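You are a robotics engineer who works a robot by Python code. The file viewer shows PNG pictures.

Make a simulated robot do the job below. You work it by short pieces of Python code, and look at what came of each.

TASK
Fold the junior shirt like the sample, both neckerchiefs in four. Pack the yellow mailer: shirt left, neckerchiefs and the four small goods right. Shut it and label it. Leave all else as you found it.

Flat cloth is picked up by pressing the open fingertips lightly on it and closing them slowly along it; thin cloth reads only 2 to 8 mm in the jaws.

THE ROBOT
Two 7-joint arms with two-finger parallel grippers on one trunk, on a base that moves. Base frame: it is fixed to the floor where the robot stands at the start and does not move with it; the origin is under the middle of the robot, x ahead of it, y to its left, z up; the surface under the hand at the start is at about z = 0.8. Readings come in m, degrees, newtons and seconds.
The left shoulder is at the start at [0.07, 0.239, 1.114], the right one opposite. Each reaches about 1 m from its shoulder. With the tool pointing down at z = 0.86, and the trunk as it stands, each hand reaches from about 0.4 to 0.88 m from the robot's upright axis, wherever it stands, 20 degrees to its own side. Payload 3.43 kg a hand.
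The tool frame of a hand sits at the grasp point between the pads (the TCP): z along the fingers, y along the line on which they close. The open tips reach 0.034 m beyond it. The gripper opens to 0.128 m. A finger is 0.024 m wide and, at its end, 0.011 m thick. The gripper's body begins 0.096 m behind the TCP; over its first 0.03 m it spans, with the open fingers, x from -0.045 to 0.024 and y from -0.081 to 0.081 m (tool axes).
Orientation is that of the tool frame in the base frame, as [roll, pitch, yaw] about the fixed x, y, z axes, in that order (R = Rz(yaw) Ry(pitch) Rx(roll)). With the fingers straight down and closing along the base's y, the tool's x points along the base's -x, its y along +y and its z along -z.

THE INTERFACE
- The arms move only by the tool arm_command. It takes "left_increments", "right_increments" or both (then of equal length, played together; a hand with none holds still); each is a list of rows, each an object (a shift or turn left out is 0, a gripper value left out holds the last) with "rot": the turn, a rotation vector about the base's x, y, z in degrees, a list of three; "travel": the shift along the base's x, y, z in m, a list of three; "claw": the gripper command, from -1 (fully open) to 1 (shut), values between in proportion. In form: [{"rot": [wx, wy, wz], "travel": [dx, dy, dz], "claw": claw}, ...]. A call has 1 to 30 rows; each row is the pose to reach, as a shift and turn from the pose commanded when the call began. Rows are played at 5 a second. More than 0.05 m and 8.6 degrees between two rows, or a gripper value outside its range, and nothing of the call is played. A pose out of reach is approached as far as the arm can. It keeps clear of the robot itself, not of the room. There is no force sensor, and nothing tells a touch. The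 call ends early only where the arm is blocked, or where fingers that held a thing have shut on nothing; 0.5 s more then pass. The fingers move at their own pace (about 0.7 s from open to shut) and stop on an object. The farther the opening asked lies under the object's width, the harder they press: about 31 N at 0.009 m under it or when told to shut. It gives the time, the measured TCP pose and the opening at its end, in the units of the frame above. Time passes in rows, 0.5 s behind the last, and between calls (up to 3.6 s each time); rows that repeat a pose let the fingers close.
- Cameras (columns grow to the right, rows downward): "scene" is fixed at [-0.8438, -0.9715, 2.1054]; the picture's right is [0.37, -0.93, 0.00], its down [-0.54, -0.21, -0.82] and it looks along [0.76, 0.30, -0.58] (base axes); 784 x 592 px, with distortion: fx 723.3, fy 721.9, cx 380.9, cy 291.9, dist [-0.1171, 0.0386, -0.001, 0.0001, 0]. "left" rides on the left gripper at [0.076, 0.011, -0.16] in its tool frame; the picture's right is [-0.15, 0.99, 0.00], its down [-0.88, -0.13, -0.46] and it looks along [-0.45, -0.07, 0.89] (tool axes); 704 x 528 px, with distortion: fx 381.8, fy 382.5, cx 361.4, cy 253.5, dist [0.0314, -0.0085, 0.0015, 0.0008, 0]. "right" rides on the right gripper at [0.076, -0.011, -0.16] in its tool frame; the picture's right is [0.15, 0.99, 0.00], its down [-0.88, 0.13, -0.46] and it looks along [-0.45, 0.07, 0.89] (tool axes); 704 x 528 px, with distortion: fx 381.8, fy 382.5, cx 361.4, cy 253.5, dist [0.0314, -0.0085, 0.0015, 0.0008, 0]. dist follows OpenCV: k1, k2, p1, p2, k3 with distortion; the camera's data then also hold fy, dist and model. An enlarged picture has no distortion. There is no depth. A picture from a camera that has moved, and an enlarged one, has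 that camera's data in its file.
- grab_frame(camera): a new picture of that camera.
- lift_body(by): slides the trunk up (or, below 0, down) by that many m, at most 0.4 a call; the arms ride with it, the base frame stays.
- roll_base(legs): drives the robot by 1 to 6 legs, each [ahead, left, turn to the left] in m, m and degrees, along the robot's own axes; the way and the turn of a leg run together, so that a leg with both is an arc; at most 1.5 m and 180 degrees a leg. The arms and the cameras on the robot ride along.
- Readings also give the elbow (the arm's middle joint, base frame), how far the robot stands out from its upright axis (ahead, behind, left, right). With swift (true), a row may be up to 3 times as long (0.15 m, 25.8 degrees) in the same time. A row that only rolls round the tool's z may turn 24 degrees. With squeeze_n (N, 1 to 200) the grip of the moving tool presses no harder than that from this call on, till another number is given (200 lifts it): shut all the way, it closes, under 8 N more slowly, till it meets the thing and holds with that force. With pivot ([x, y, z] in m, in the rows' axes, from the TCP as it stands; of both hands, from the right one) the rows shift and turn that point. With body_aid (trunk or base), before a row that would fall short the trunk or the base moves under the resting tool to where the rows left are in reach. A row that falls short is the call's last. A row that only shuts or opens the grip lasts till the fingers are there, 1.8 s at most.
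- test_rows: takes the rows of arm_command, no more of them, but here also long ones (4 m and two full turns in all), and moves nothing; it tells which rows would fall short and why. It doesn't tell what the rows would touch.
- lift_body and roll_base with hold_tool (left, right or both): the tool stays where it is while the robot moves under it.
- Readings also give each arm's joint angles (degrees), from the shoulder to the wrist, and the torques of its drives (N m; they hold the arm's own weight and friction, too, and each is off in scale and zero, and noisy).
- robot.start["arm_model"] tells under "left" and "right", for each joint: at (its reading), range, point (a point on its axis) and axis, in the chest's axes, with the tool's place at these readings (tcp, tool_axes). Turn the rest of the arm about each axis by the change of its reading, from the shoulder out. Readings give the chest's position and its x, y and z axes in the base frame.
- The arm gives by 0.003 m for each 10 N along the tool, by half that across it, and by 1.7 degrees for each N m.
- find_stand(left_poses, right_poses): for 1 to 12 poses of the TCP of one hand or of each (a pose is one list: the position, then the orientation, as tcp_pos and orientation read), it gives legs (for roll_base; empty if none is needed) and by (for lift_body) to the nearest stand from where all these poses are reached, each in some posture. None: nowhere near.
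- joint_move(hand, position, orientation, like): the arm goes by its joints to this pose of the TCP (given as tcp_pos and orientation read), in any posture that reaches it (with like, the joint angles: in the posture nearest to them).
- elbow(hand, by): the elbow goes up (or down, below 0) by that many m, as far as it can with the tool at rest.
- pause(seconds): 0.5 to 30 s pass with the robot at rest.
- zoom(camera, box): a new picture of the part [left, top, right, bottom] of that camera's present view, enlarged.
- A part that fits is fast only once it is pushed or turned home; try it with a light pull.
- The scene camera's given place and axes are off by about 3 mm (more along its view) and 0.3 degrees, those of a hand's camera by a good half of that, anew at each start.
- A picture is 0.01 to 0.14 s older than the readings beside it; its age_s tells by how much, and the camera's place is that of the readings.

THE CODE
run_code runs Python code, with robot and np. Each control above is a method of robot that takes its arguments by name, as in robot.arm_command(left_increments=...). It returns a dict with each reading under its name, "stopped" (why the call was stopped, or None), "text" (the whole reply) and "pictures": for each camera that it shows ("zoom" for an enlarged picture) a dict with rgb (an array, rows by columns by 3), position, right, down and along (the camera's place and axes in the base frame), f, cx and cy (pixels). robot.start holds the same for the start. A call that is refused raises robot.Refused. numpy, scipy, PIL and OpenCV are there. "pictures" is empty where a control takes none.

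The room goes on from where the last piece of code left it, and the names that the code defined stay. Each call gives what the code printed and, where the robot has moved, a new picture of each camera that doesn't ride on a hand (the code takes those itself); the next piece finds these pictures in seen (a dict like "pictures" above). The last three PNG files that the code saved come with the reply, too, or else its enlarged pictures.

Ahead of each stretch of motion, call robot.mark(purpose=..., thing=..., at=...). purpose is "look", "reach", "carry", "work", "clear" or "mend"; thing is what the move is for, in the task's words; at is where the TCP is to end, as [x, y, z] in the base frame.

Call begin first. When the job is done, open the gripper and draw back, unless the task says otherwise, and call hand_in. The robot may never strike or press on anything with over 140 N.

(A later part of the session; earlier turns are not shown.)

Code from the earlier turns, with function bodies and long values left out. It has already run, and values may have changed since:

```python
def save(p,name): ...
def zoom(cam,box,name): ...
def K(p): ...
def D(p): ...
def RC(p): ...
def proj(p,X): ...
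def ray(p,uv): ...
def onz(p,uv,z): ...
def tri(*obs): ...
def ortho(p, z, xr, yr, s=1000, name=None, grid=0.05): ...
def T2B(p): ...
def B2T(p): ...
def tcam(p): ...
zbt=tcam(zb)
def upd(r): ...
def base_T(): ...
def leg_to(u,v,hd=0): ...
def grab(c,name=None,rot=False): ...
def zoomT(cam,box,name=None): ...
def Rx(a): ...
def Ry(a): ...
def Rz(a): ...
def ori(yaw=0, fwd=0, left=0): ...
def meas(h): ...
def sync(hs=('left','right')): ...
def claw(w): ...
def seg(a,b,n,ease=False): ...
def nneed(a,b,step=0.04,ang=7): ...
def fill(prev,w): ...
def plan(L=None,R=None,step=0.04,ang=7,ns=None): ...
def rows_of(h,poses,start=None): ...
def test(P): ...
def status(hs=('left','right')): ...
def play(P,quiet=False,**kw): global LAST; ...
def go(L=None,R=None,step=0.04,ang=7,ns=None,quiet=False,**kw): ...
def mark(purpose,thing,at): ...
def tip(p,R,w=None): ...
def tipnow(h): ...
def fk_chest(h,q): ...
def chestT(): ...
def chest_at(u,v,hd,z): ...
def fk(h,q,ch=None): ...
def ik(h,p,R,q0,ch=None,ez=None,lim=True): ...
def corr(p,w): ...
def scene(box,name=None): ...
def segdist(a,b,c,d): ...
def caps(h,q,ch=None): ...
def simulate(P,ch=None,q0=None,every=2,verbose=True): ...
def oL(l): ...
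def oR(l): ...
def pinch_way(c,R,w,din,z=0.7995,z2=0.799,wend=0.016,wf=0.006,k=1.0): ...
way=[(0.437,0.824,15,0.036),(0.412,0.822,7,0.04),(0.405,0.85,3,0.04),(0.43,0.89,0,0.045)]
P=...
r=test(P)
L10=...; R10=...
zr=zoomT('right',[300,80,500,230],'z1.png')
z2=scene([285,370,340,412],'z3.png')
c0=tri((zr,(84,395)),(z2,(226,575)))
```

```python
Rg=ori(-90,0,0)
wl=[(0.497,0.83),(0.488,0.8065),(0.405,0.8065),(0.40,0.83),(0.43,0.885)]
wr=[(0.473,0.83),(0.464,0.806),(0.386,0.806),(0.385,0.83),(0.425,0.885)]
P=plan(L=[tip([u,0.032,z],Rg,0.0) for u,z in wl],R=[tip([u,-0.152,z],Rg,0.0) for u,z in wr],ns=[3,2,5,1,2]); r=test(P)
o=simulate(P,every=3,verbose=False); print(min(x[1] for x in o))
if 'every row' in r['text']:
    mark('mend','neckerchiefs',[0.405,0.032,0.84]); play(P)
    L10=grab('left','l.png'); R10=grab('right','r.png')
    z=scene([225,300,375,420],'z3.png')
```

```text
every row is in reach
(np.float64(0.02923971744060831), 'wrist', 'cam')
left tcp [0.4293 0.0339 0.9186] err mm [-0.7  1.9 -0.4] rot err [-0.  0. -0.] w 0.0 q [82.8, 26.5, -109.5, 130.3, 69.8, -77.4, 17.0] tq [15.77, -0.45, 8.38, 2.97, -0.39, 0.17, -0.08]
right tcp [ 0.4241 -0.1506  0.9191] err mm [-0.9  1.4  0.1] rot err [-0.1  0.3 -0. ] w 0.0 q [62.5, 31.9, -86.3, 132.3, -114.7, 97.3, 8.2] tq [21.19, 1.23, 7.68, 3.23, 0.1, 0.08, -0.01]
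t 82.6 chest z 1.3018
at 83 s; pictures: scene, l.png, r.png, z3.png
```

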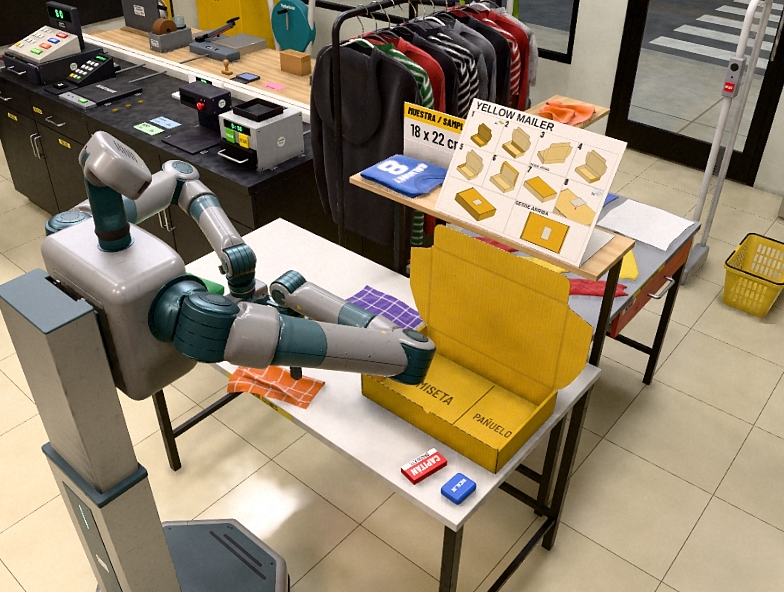

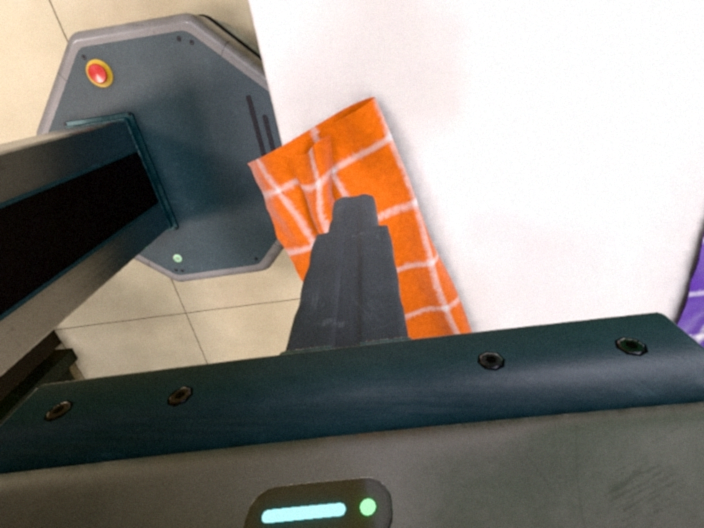

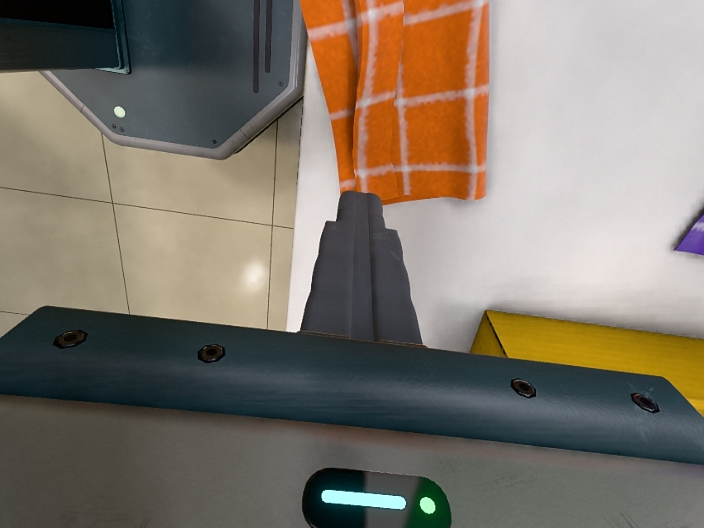

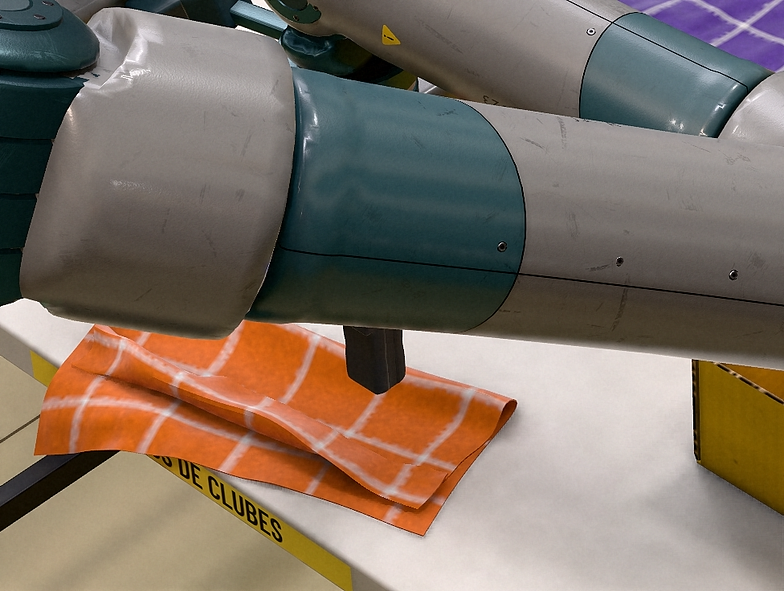

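```python
ortho(L10,0.808,(0.32,0.58),(-0.2,0.12),2500,'o1.png',0.02);
ortho(R10,0.808,(0.32,0.58),(-0.2,0.12),2500,'o2.png',0.02);
print([onz(L10,uv,0.808) for uv in [(374,97),(392,140),(416,200),(440,258)]],[onz(R10,uv,0.808) for uv in [(486,198),(487,165),(489,90)]])
```

```text
[array([0.445 , 0.0848, 0.808 ]), array([0.4537, 0.0558, 0.808 ]), array([0.4665, 0.01  , 0.808 ]), array([ 0.4815, -0.0413,  0.808 ])] [array([ 0.5178, -0.1541,  0.808 ]), array([ 0.5113, -0.1303,  0.808 ]), array([ 0.4979, -0.0829,  0.808 ])]
at 83 s; pictures: o1.png, o2.png
```

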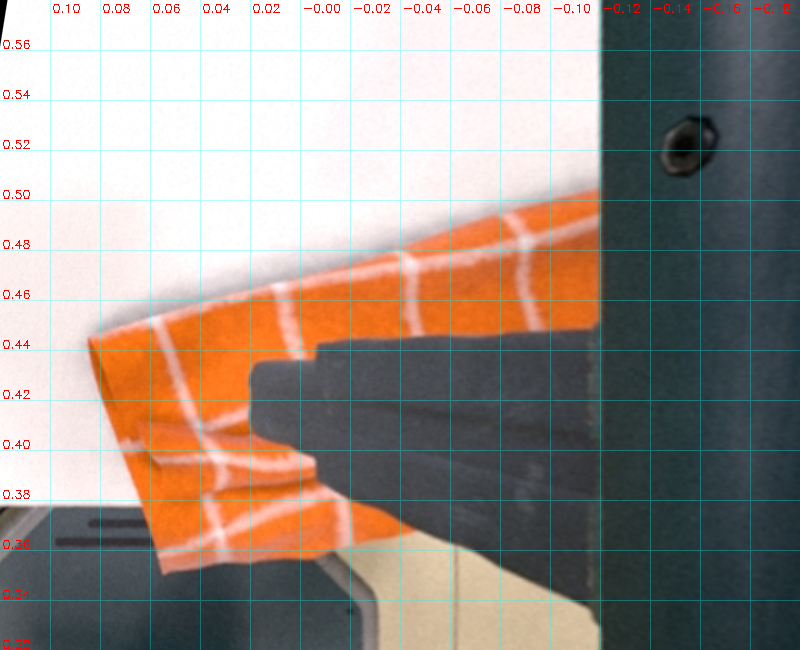

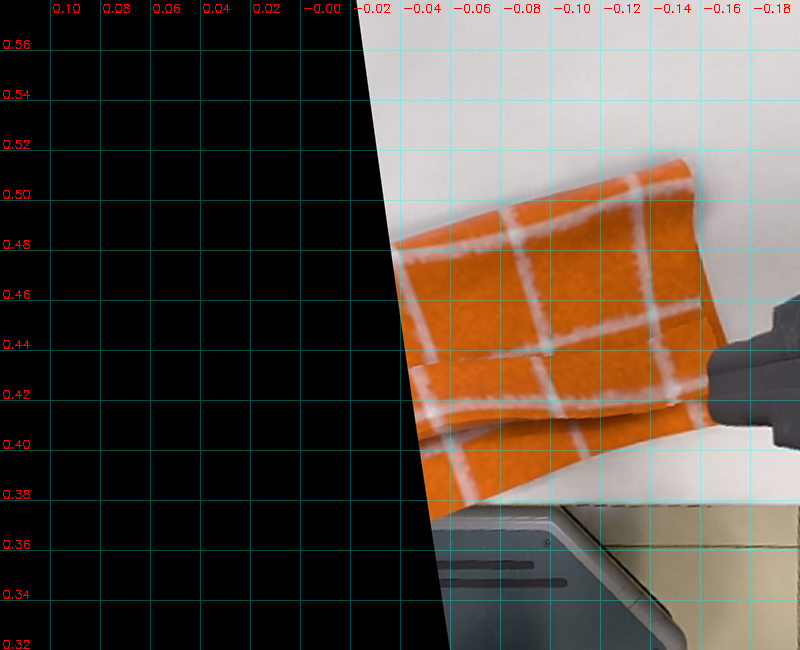

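```python
n=np.array([np.cos(np.radians(17)),np.sin(np.radians(17))])
Rg=Rz(17)@ori(-90,0.3,0)
cL=np.array([0.4535,0.055])-0.011*n; cR=np.array([0.51,-0.128])-0.011*n
Lw=[tip([*cL,0.84],Rg,0.04)]+pinch_way(cL,Rg,0.04,-n,0.7985,0.7985,0.014,0.003)
Rw=[tip([*cR,0.84],Rg,0.04)]+pinch_way(cR,Rg,0.04,-n,0.7985,0.7985,0.014,0.003)
P=plan(L=Lw,R=Rw,ns=[3,2,2,5,1,1]); r=test(P)
o=simulate(P,every=3,verbose=False); print(min(x[1] for x in o))
if 'every row' in r['text'] and min(x[1][0] for x in o)>0.015:
    mark('mend','neckerchiefs',P['left'][-1][0]); play(P)
    zl=zoomT('left',[230,100,490,320],'z1.png'); zr=zoomT('right',[230,100,490,320],'z2.png')
```

```text
every row is in reach
(np.float64(0.036029506084437654), 'wrist', 'cam')
left tcp [0.4261 0.0475 0.8365] err mm [1.  1.2 4. ] rot err [-0.  -0.2 -0.1] w 0.0096 q [73.0, 28.0, -112.4, 124.9, 58.6, -75.4, 30.9] tq [11.36, 0.48, 4.3, 3.8, 0.35, 0.0, 0.04]
right tcp [ 0.4824 -0.1335  0.8356] err mm [0.8 3.2 3.1] rot err [0.1 0.  0.1] w 0.0019 q [60.0, 29.2, -91.6, 115.8, -121.0, 86.8, -19.1] tq [18.9, 3.43, 4.99, 2.79, 0.33, 0.54, -0.08]
t 85.9 chest z 1.3027
at 86 s; pictures: scene, z1.png, z2.png
```

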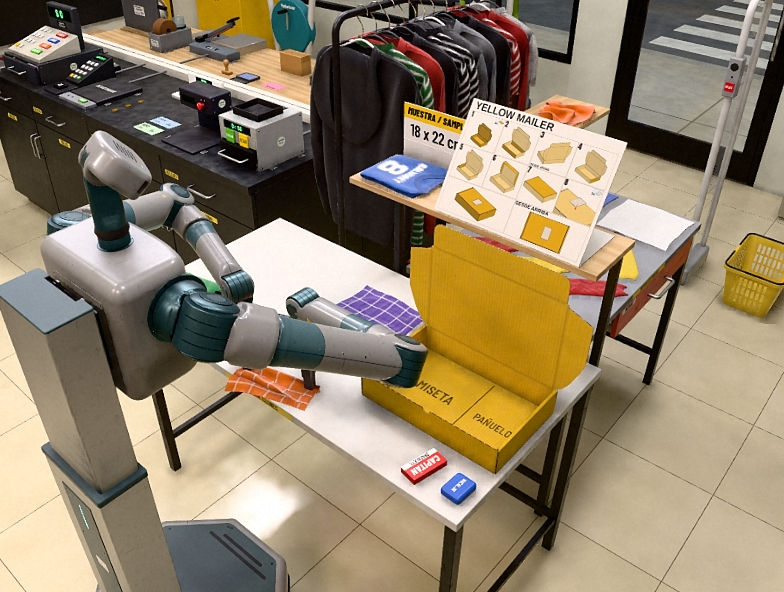

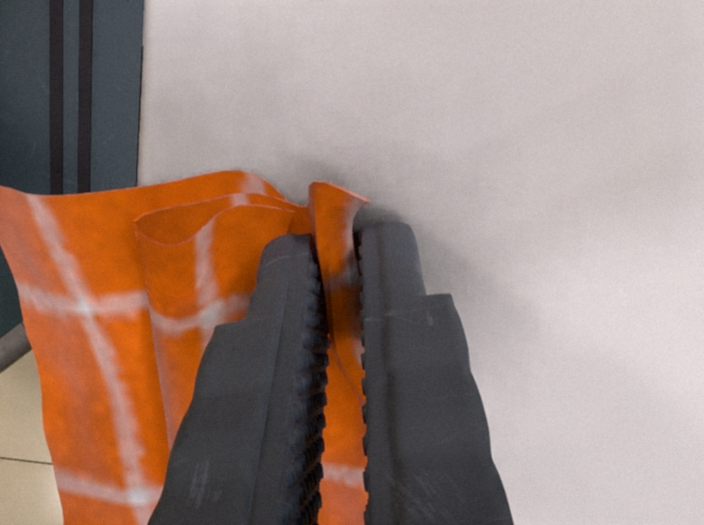

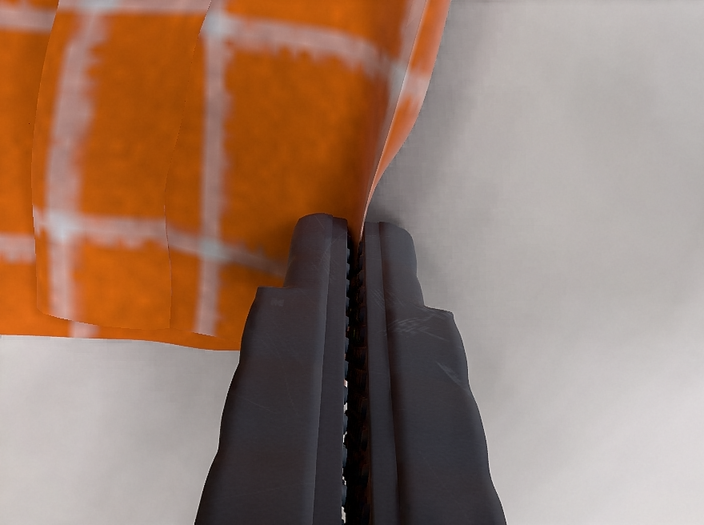

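```python
Rg=ori(-90,0,0)
P=plan(L=[tip([0.43,0.045,0.85],Rz(11)@Rg,0),tip([0.44,0.036,0.925],Rg,0)],R=[tip([0.468,-0.14,0.85],Rz(11)@Rg,0),tip([0.44,-0.155,0.925],Rg,0)],step=0.03); r=test(P)
if 'every row' in r['text']:
    mark('mend','neckerchiefs',P['left'][-1][0]); play(P)
    L10=grab('left','l.png'); R10=grab('right','r.png')
    z=scene([225,300,375,420],'z3.png')
```

```text
every row is in reach
left tcp [0.4396 0.0385 0.959 ] err mm [-0.4  2.5 -0. ] rot err [-0.   0.2  0.2] w 0.0089 q [87.4, 27.7, -106.9, 131.3, 76.0, -78.1, 15.4] tq [15.86, -0.13, 8.26, 2.08, -0.19, -0.11, -0.08]
right tcp [ 0.4393 -0.1526  0.9594] err mm [-0.7  2.4  0.4] rot err [-0.2  0.  -0.1] w 0.0019 q [66.1, 31.9, -82.5, 132.7, -108.8, 99.8, 8.1] tq [21.69, 1.75, 6.76, 2.5, 0.13, 0.43, 0.0]
t 87.5 chest z 1.3017
at 88 s; pictures: scene, l.png, r.png, z3.png
```

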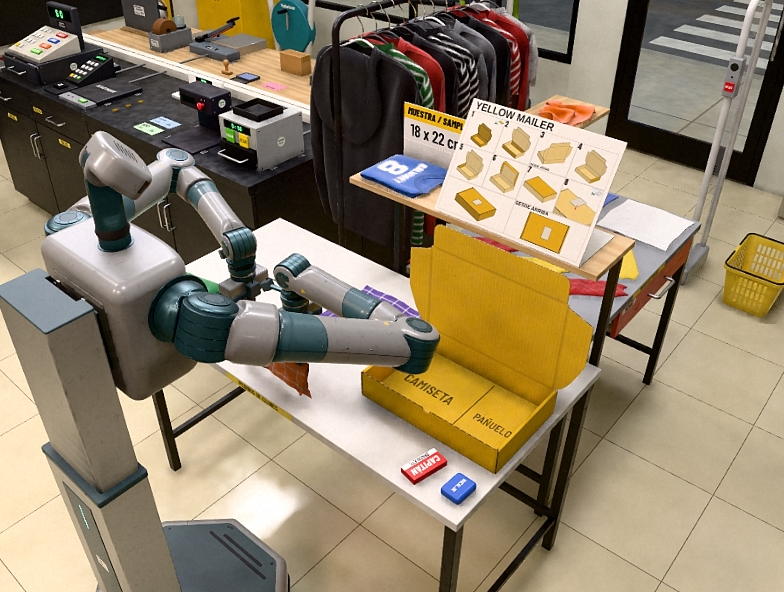

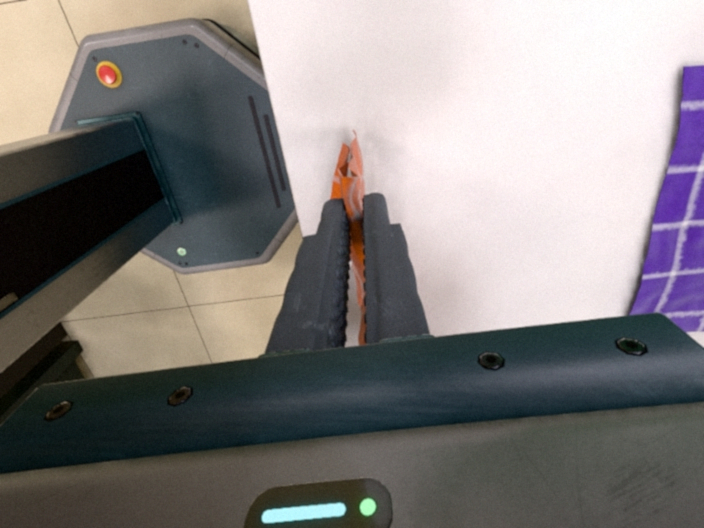

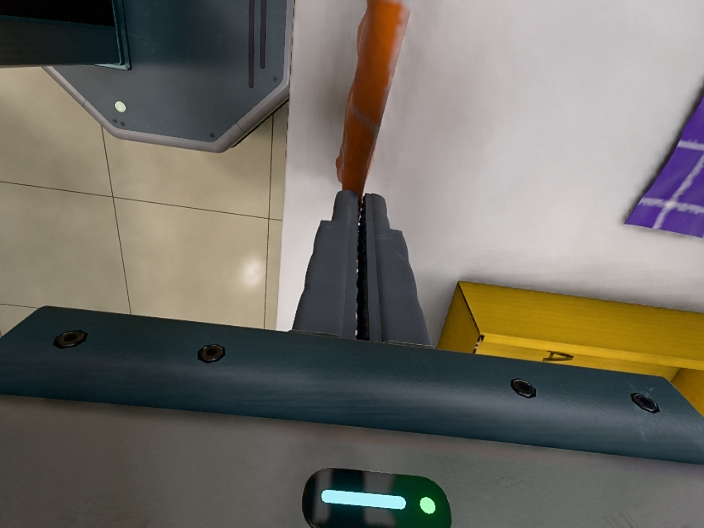

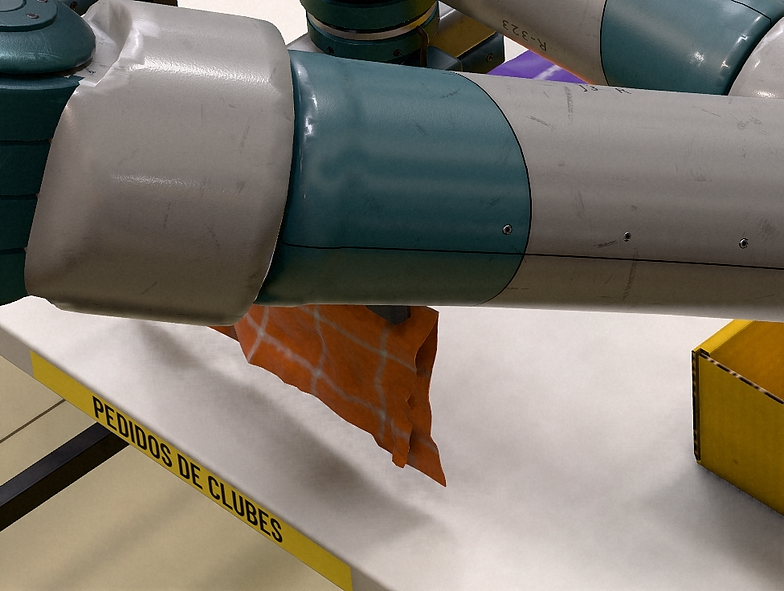

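```python
z2=scene([262,352,322,402],'z1.png'); zl=zoomT('left',[290,115,420,215],'z2.png'); zr=zoomT('right',[250,0,480,210],'z3.png')
```

```text
at 89 s; pictures: z1.png, z2.png, z3.png
```

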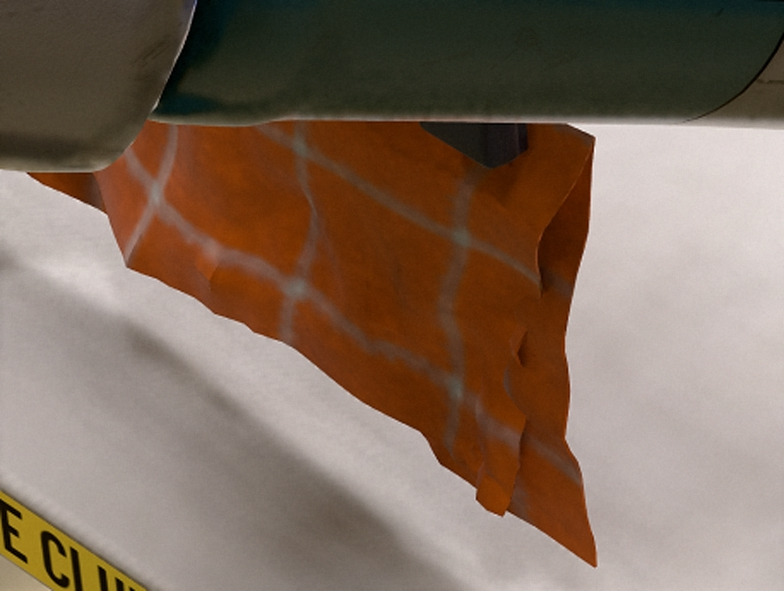

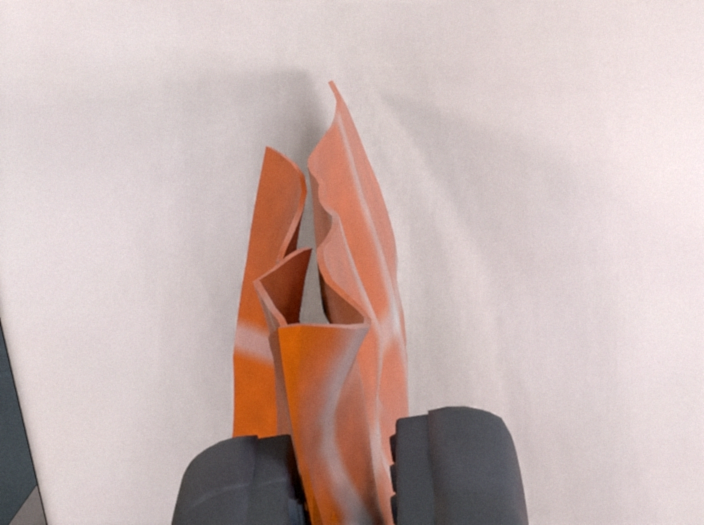

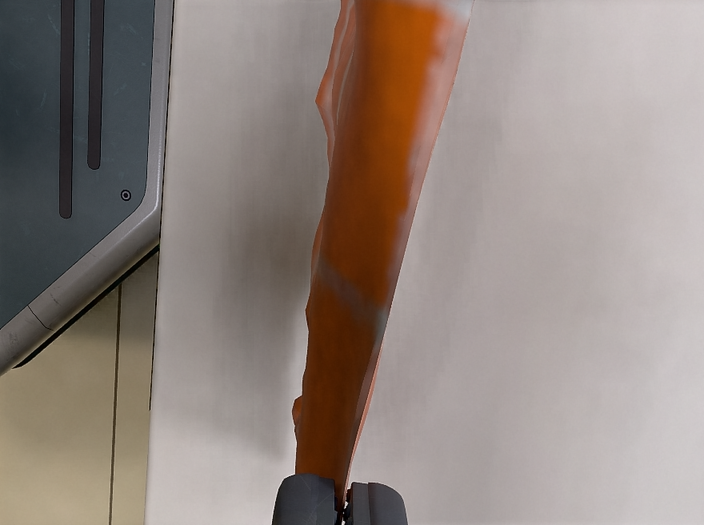

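```python
way=[(0.452,0.897,-5),(0.50,0.85,-15),(0.543,0.817,-27),(0.555,0.813,-30)]
P=plan(L=[tip([u,0.036,z],ori(-90,f,0),0) for u,z,f in way],R=[tip([u,-0.156,z],ori(-90,f,0),0) for u,z,f in way],step=0.025); r=test(P)
if 'every row' in r['text']:
    mark('mend','neckerchiefs',P['left'][-1][0]); play(P)
    L10=grab('left','l.png'); R10=grab('right','r.png')
    z=scene([225,300,375,420],'z3.png')
```

```text
every row is in reach
left tcp [0.5713 0.0375 0.8429] err mm [-0.7  1.5  0.5] rot err [-0. -0. -0.] w 0.0089 q [74.7, 17.2, -104.8, 73.2, 106.3, -84.3, -36.8] tq [20.07, 0.38, 8.09, 1.67, -0.22, -0.17, 0.04]
right tcp [ 0.5715 -0.1536  0.843 ] err mm [-0.5  2.4  0.6] rot err [-0.  -0.1 -0.1] w 0.0019 q [62.6, 20.3, -82.5, 74.7, -90.0, 98.4, -35.3] tq [27.08, 1.51, 7.82, 2.55, 0.47, 0.5, -0.12]
t 91.1 chest z 1.3023
at 91 s; pictures: scene, l.png, r.png, z3.png
```

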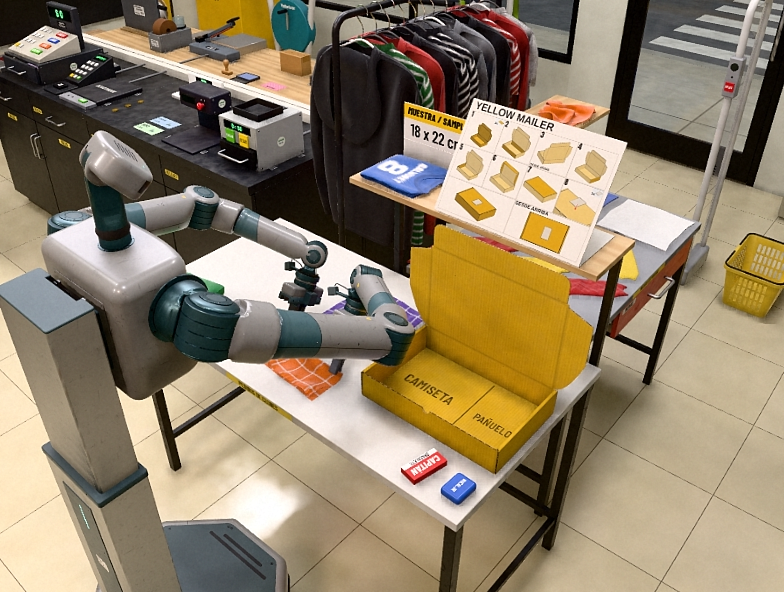

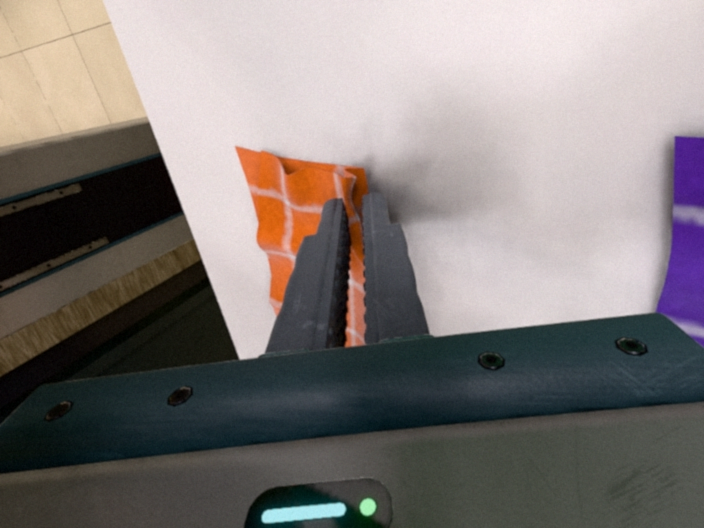

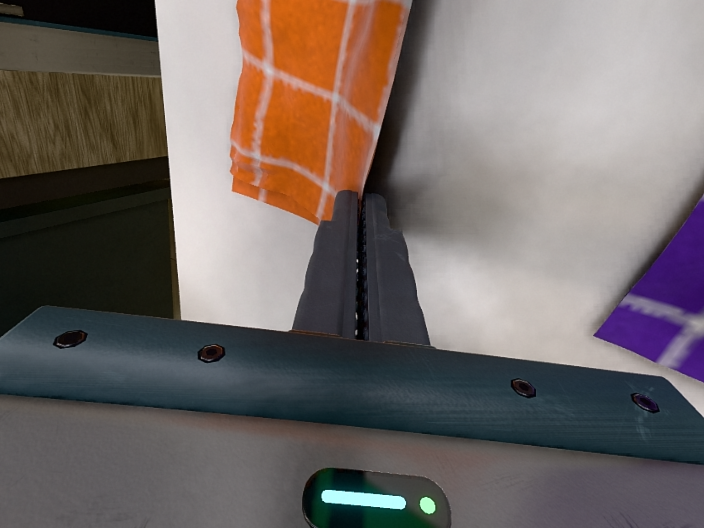

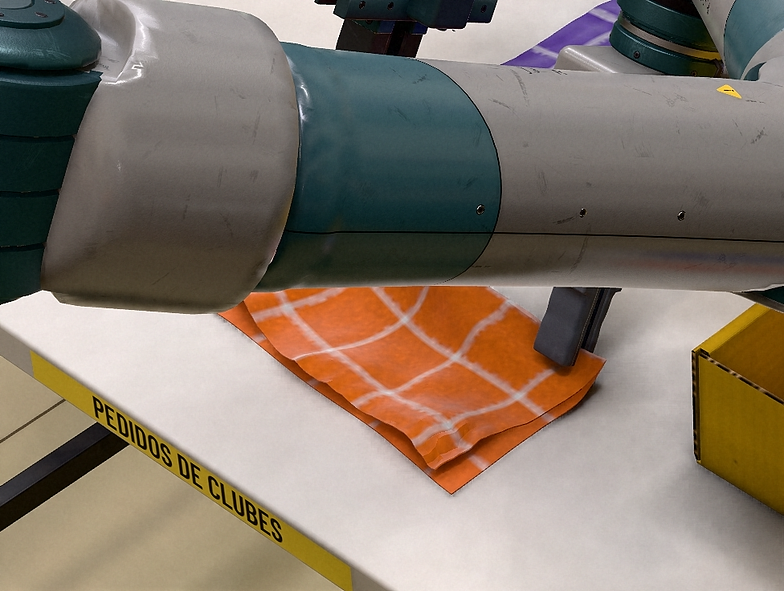

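```python
way=[(0.56,0.819,-28,0.03),(0.585,0.85,-20,0.04),(0.70,0.95,0,0.05)]
P=plan(L=[tip([u,v,z],ori(-90,f,0),w) for (u,z,f,w),v in zip(way,[0.036,0.036,0.06])],R=[tip([u,v,z],ori(-90,f,l),w) for (u,z,f,w),v,l in zip(way,[-0.156,-0.156,-0.135],[0,0,0])],ns=[2,2,0]); r=test(P)
if 'every row' in r['text']:
    mark('clear','neckerchiefs',P['left'][-1][0]); play(P)
    L11=grab('left','l.png'); R11=grab('right','r.png')
    z=scene([340,215,620,485],'z3.png')
```

```text
every row is in reach
left tcp [0.6996 0.0622 0.9836] err mm [-0.4  2.2 -0.4] rot err [-0.1 -0.   0.1] w 0.0507 q [89.8, 23.5, -102.6, 84.4, 90.8, -77.2, -29.3] tq [20.75, -0.43, 9.57, 0.57, -0.51, 0.2, 0.03]
right tcp [ 0.7001 -0.1328  0.9844] err mm [0.1 2.2 0.4] rot err [ 0.   0.3 -0.1] w 0.05 q [76.3, 20.8, -80.0, 82.7, -103.4, 93.3, -29.3] tq [29.64, 0.11, 9.4, 1.78, -0.03, -0.13, -0.02]
t 93.5 chest z 1.3046
at 94 s; pictures: scene, l.png, r.png, z3.png
```

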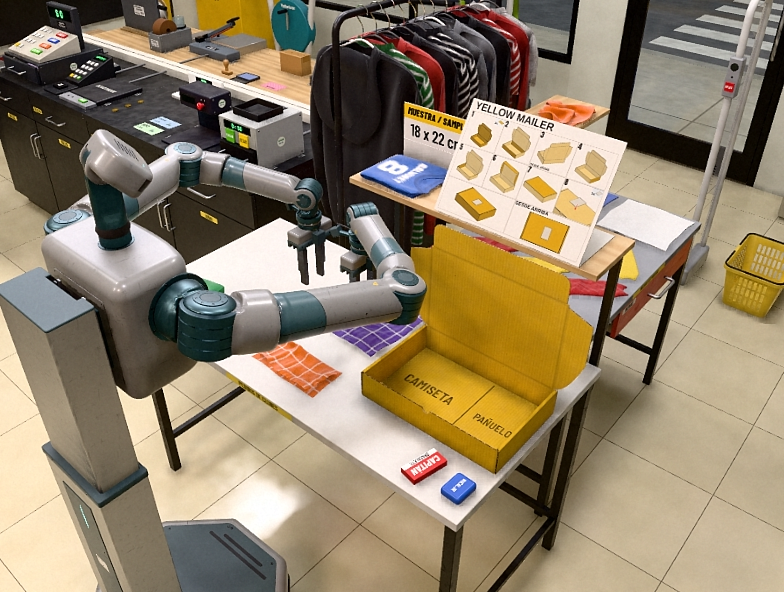

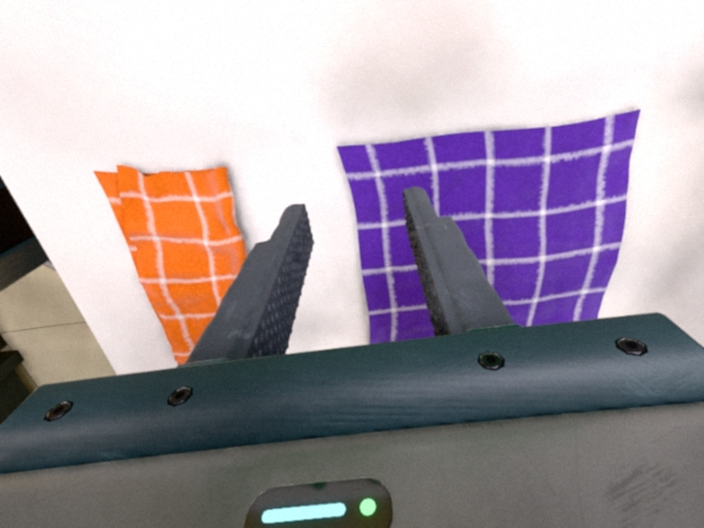

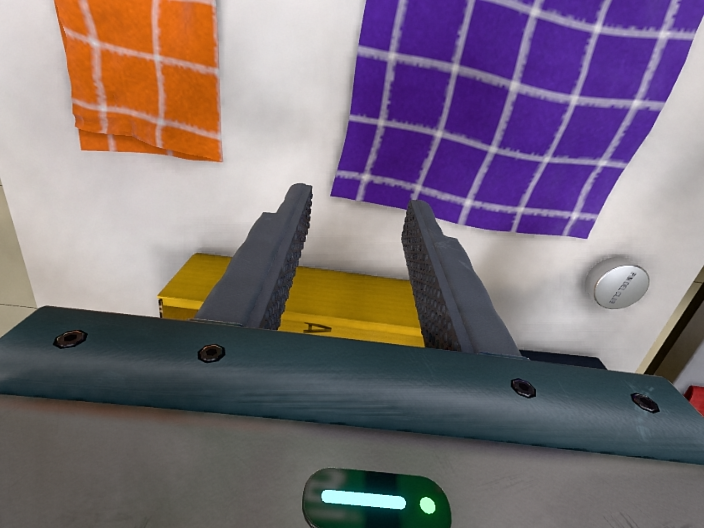

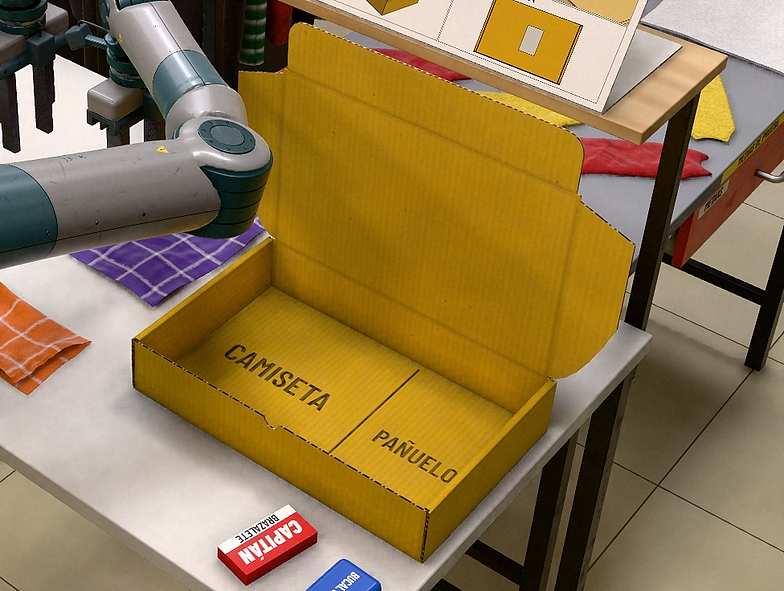

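```python
zr=zoomT('right',[490,230,700,390],'z1.png')
print('tin',onz(R11,(620,285),0.815),'dark',onz(R11,(600,360),0.82),onz(R11,(525,351),0.82))
print('purple',[onz(L11,uv,0.803) for uv in [(337,146),(640,109),(490,130)]],[onz(R11,uv,0.803) for uv in [(331,196),(588,238),(463,226)]])
print('orange',[onz(L11,uv,0.804) for uv in [(94,171),(117,164),(226,166)]],[onz(R11,uv,0.804) for uv in [(80,150),(76,128),(222,162)]])
print('box FL top',tri((z,(133,339)),(R11,(159,296))),'bottom',tri((z,(134,388)),(R11,(195,253))))
def onplane(p,uv,P0,n):
    o,d=ray(p,uv); n=np.array(n,float); return o+d*((np.array(P0)-o)@n)/(d@n)
for zz in (0.872,0.876,0.88): print(zz,[onz(z,uv,zz) for uv in [(133,339),(429,510),(555,380),(271,236)]])
print([onz(z,uv,0.802) for uv in [(134,388),(423,563),(548,432),(272,287),(418,371),(333,452)]])
```

```text
tin [ 0.9726 -0.2222  0.815 ] dark [ 0.9892 -0.3136  0.82  ] [ 0.9055 -0.3142  0.82  ]
purple [array([0.6792, 0.0719, 0.803 ]), array([0.9328, 0.0638, 0.803 ]), array([0.8111, 0.0657, 0.803 ])] [array([ 0.677 , -0.1758,  0.803 ]), array([ 0.9293, -0.1822,  0.803 ]), array([ 0.8066, -0.1874,  0.803 ])]
orange [array([0.4616, 0.0813, 0.804 ]), array([0.4842, 0.0844, 0.804 ]), array([0.5783, 0.0691, 0.804 ])] [array([ 0.4559, -0.1661,  0.804 ]), array([ 0.4561, -0.1475,  0.804 ]), array([ 0.5775, -0.1583,  0.804 ])]
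box FL top (array([ 0.5496, -0.2569,  0.8789]), [1.048765972112313, 1.6240459690314206]) bottom (array([ 0.5487, -0.2575,  0.8008]), [1.254168328972379, 1.628587288234101])
0.872 [array([ 0.5564, -0.2524,  0.872 ]), array([ 0.5567, -0.6692,  0.872 ]), array([ 0.8202, -0.6714,  0.872 ]), array([ 0.8233, -0.2551,  0.872 ])]
0.876 [array([ 0.5531, -0.2554,  0.876 ]), array([ 0.5534, -0.6709,  0.876 ]), array([ 0.816 , -0.6731,  0.876 ]), array([ 0.8191, -0.2582,  0.876 ])]
0.88 [array([ 0.5497, -0.2585,  0.88  ]), array([ 0.55  , -0.6726,  0.88  ]), array([ 0.8118, -0.6748,  0.88  ]), array([ 0.8149, -0.2612,  0.88  ])]
[array([ 0.549 , -0.2593,  0.802 ]), array([ 0.5473, -0.6755,  0.802 ]), array([ 0.8091, -0.6795,  0.802 ]), array([ 0.8106, -0.2697,  0.802 ]), array([ 0.7986, -0.5053,  0.802 ]), array([ 0.6185, -0.506 ,  0.802 ])]
at 94 s; pictures: z1.png
```

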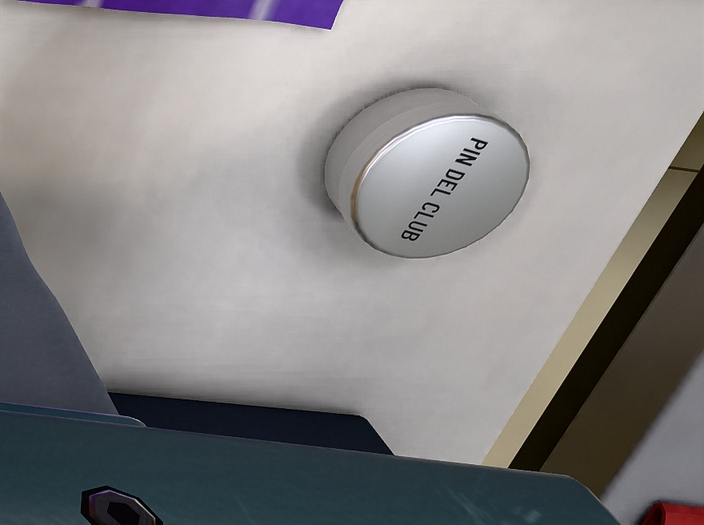

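```python
a=onplane(z,(579,194),[0,-0.660,0],[0,1,0]); b=onplane(z,(287,68),[0,-0.272,0],[0,1,0]); print(a,b)
H=np.array([0.812,0,0.879]); d=((a+b)/2-H)*[1,0,1]; print(np.linalg.norm(d),np.degrees(np.arctan2(d[0],d[2]))); d/=np.linalg.norm(d); nl=np.array([d[2],0,-d[0]])
for nme,uv in dict(RflapTop=(634,247),RflapMid=(620,330),RflapLow=(580,372),LflapTop=(238,71),tuckR=(584,140),tuckL=(294,22),tuckRbase=(577,194)).items():
    X=onplane(z,uv,H,nl); print(nme,X,(X-H)@d)
X=onplane(zbt,(237,150),H,nl); print(X,(X-H)@d)
zl=scene([400,215,480,345],'z1.png')
```

```text
[ 0.8171 -0.66    1.1348] [ 0.8168 -0.272   1.1374]
0.25714952010389897 1.0998561957753965
RflapTop [ 0.8162 -0.7306  1.0997] 0.22072282003274168
RflapMid [ 0.8141 -0.7357  0.9888] 0.10984444835218038
RflapLow [ 0.8126 -0.7017  0.9079] 0.02890696723651704
LflapTop [ 0.8163 -0.1987  1.1042] 0.22527381100547134
tuckR [ 0.8182 -0.6541  1.2009] 0.3219431655404113
tuckL [ 0.8182 -0.2778  1.202 ] 0.3230576653677541
tuckRbase [ 0.8169 -0.6579  1.1338] 0.2548913966868687
[ 0.8139 -0.1893  0.9796] 0.10058901360459035
at 94 s; pictures: z1.png
```

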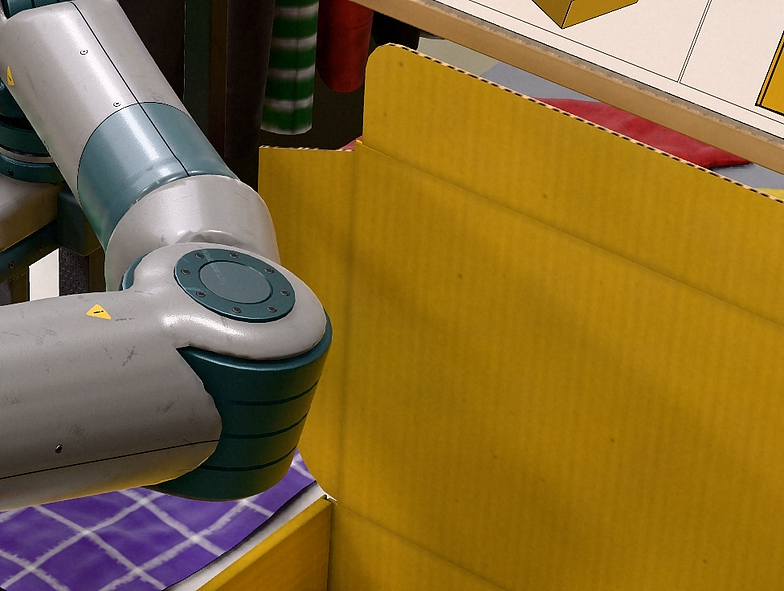

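```python
mark('reach','neckerchiefs',[0.70,0.06,0.885])
r=upd(robot.lift_body(by=-0.1)); sync(); status()
Rg=ori(-90,0,-2)
cL=[0.8085,0.043]; cR=[0.8055,-0.127]
P=plan(L=[tip(cL+[0.828],Rg,0.05)],R=[tip(cR+[0.828],Rg,0.05)],step=0.03); r=test(P)
o=simulate(P,every=3); 
def lid_gap(h,q,ch=None):
    pts=np.array([[0.815,v,zz] for v in np.arange(-0.74,-0.185,0.01) for zz in np.arange(0.88,1.21,0.01) if (zz<1.11 or -0.66<v<-0.27)])
    out=[]
    for k,(a,b,rr) in caps(h,q,ch).items():
        t=np.linspace(0,1,15)[:,None]; A=a+(b-a)*t
        out.append((round(float(np.linalg.norm(A[:,None]-pts[None],axis=2).min()-rr),3),k))
    return sorted(out)[:3]
print(lid_gap('right',o[-1][3]['right']))
```

```text
left tcp [0.699  0.0626 0.8844] err mm [0. 0. 0.] rot err [0. 0. 0.] w 0.0507 q [90.6, 23.5, -103.4, 84.5, 91.6, -76.7, -29.3] tq [20.18, -0.75, 9.57, 0.04, -0.42, 0.26, -0.08]
right tcp [ 0.6994 -0.1332  0.885 ] err mm [0. 0. 0.] rot err [0. 0. 0.] w 0.05 q [76.8, 21.0, -80.5, 82.8, -102.8, 93.1, -29.2] tq [29.61, -0.62, 8.75, 1.14, 0.04, -0.13, -0.1]
t 95.4 chest z 1.2021
every row is in reach
2 gap 0.021 ('wrist', 'cam') [0, 0] [  87.   14. -101.   58.   95.  -77.  -46.] [  78.   11.  -82.   57. -104.   90.  -45.]
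3 gap 0.015 ('wrist', 'cam') [0, 0] [  85.    9. -100.   46.   96.  -78.  -53.] [  79.    6.  -82.   45. -104.   88.  -51.]
[(0.016, 'fore'), (0.019, 'body'), (0.022, 'wrist')]
at 95 s; pictures: scene
```

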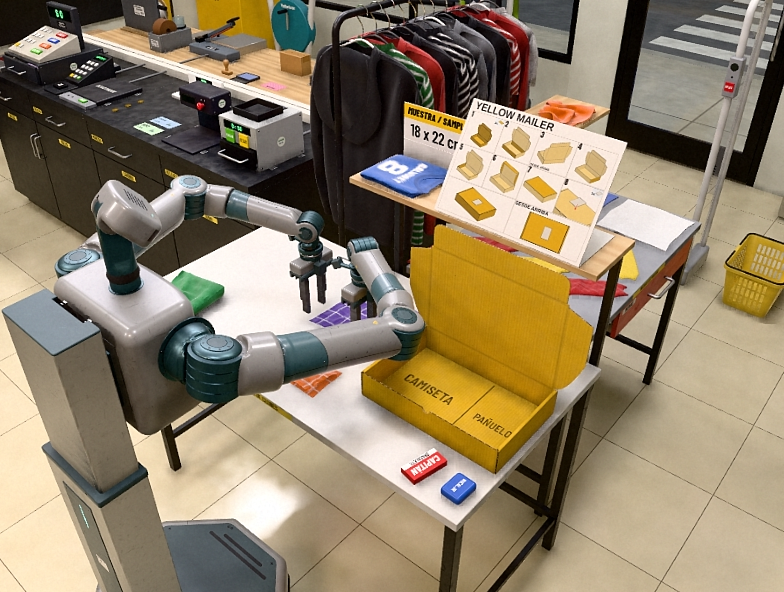

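```python
cL=[0.810,0.044]; cR=[0.806,-0.127]
mark('reach','neckerchiefs',[0.81,0.044,0.834])
P=plan(L=[tip(cL+[0.826],Rg,0.05)]+pinch_way(cL,Rg,0.05,[0,0],0.7985,0.7985,0.014),R=[tip(cR+[0.826],Rg,0.05)]+pinch_way(cR,Rg,0.05,[0,0],0.7985,0.7985,0.014),ns=[4,1,2,6,1,1]); r=test(P)
if 'every row' in r['text']:
    play(P)
    L12=grab('left','l.png'); R12=grab('right','r.png')
    z=scene([300,230,450,360],'z3.png')
```

```text
every row is in reach
left tcp [0.8111 0.0442 0.8357] err mm [ 1.1 -1.   3.2] rot err [ 0.3 -0.1 -0.3] w 0.0019 q [83.4, 8.3, -100.8, 44.9, 94.9, -75.9, -53.9] tq [19.21, -0.35, 5.62, 0.27, -0.32, 0.04, -0.04]
right tcp [ 0.8068 -0.1252  0.8353] err mm [0.8 0.6 2.8] rot err [ 0.4 -0.3  0.1] w 0.0044 q [77.1, 6.2, -82.7, 44.8, -104.9, 85.6, -51.5] tq [27.66, -0.3, 4.53, 0.41, -0.28, -0.28, -0.04]
t 104.2 chest z 1.203
at 104 s; pictures: scene, l.png, r.png, z3.png
```

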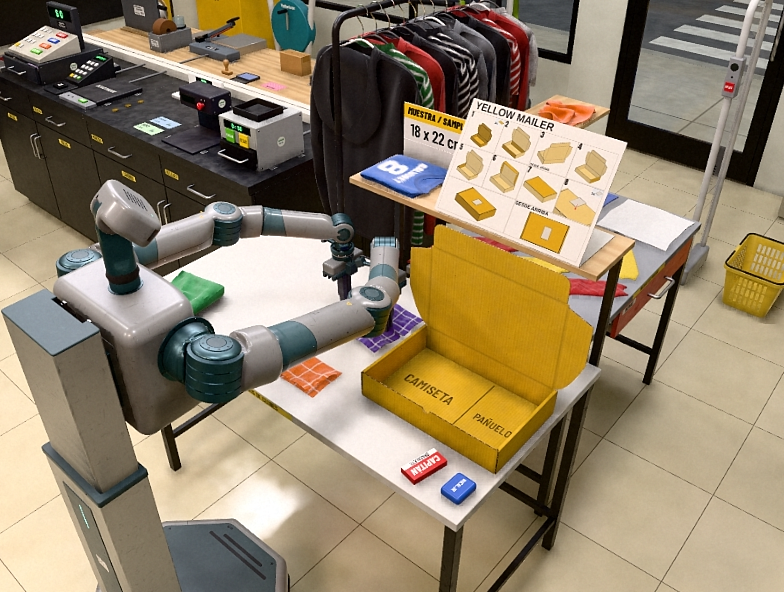

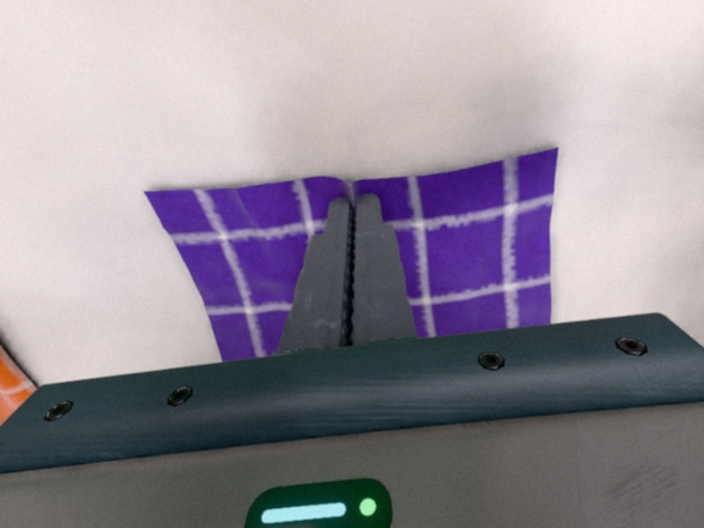

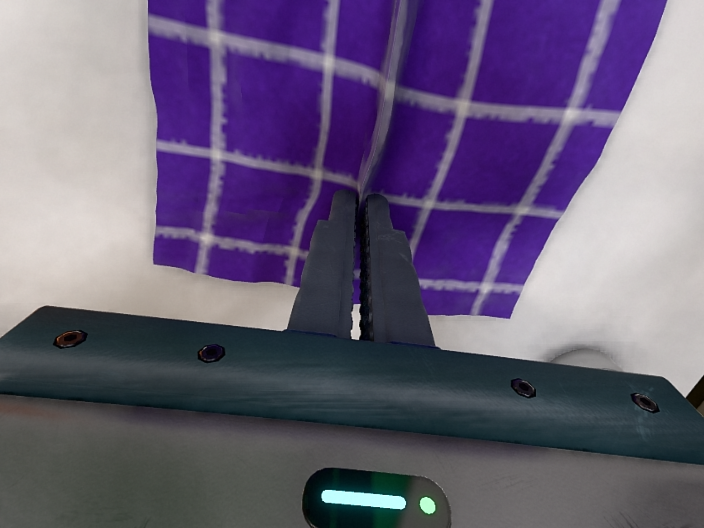

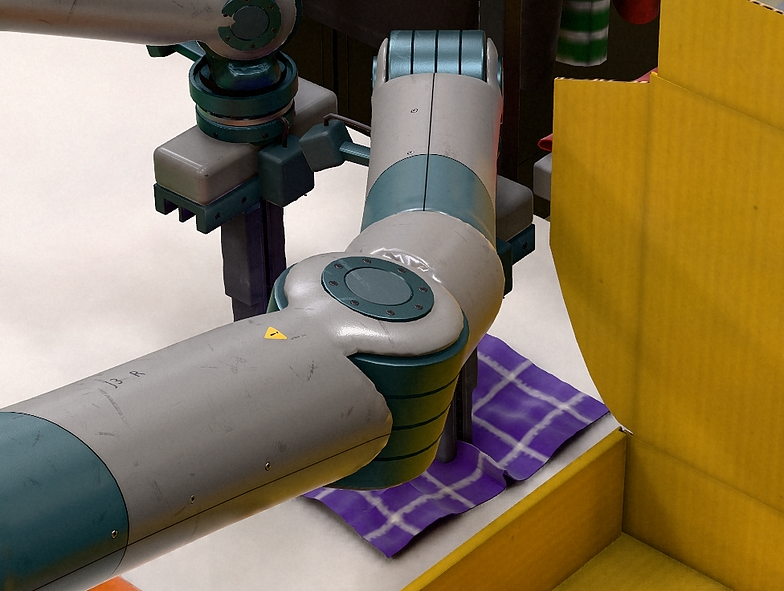

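```python
way=[(0.80,0.86,2),(0.785,0.925,4),(0.775,0.897,7),(0.727,0.85,16),(0.684,0.817,27),(0.672,0.814,30)]
P=plan(L=[tip([u+0.001,0.046,z],ori(-90,f,-2),0) for u,z,f in way],R=[tip([u-0.001,-0.126,z],ori(-90,f,-2),0) for u,z,f in way],step=0.025,ns=[0,3,2,0,0,0]); r=test(P)
if 'every row' in r['text']:
    mark('work','neckerchiefs',P['left'][-1][0]); play(P)
    L12=grab('left','l.png'); R12=grab('right','r.png')
    z=scene([280,260,430,380],'z3.png')
```

```text
every row is in reach
left tcp [0.6565 0.0469 0.8432] err mm [ 0.5 -0.1 -0.2] rot err [-0.1  0.1 -0.1] w 0.0019 q [86.9, 28.4, -110.9, 113.5, 46.1, -70.4, 8.8] tq [17.54, 0.06, 9.64, 1.89, -1.15, 0.16, 0.01]
right tcp [ 0.6541 -0.1249  0.843 ] err mm [ 0.1  0.  -0.4] rot err [-0.1 -0.   0.1] w 0.0019 q [72.0, 26.6, -91.5, 112.0, -138.8, 87.5, -3.1] tq [26.25, 0.71, 9.41, 2.51, -0.53, -0.02, -0.07]
t 108.1 chest z 1.1996
at 108 s; pictures: scene, l.png, r.png, z3.png
```

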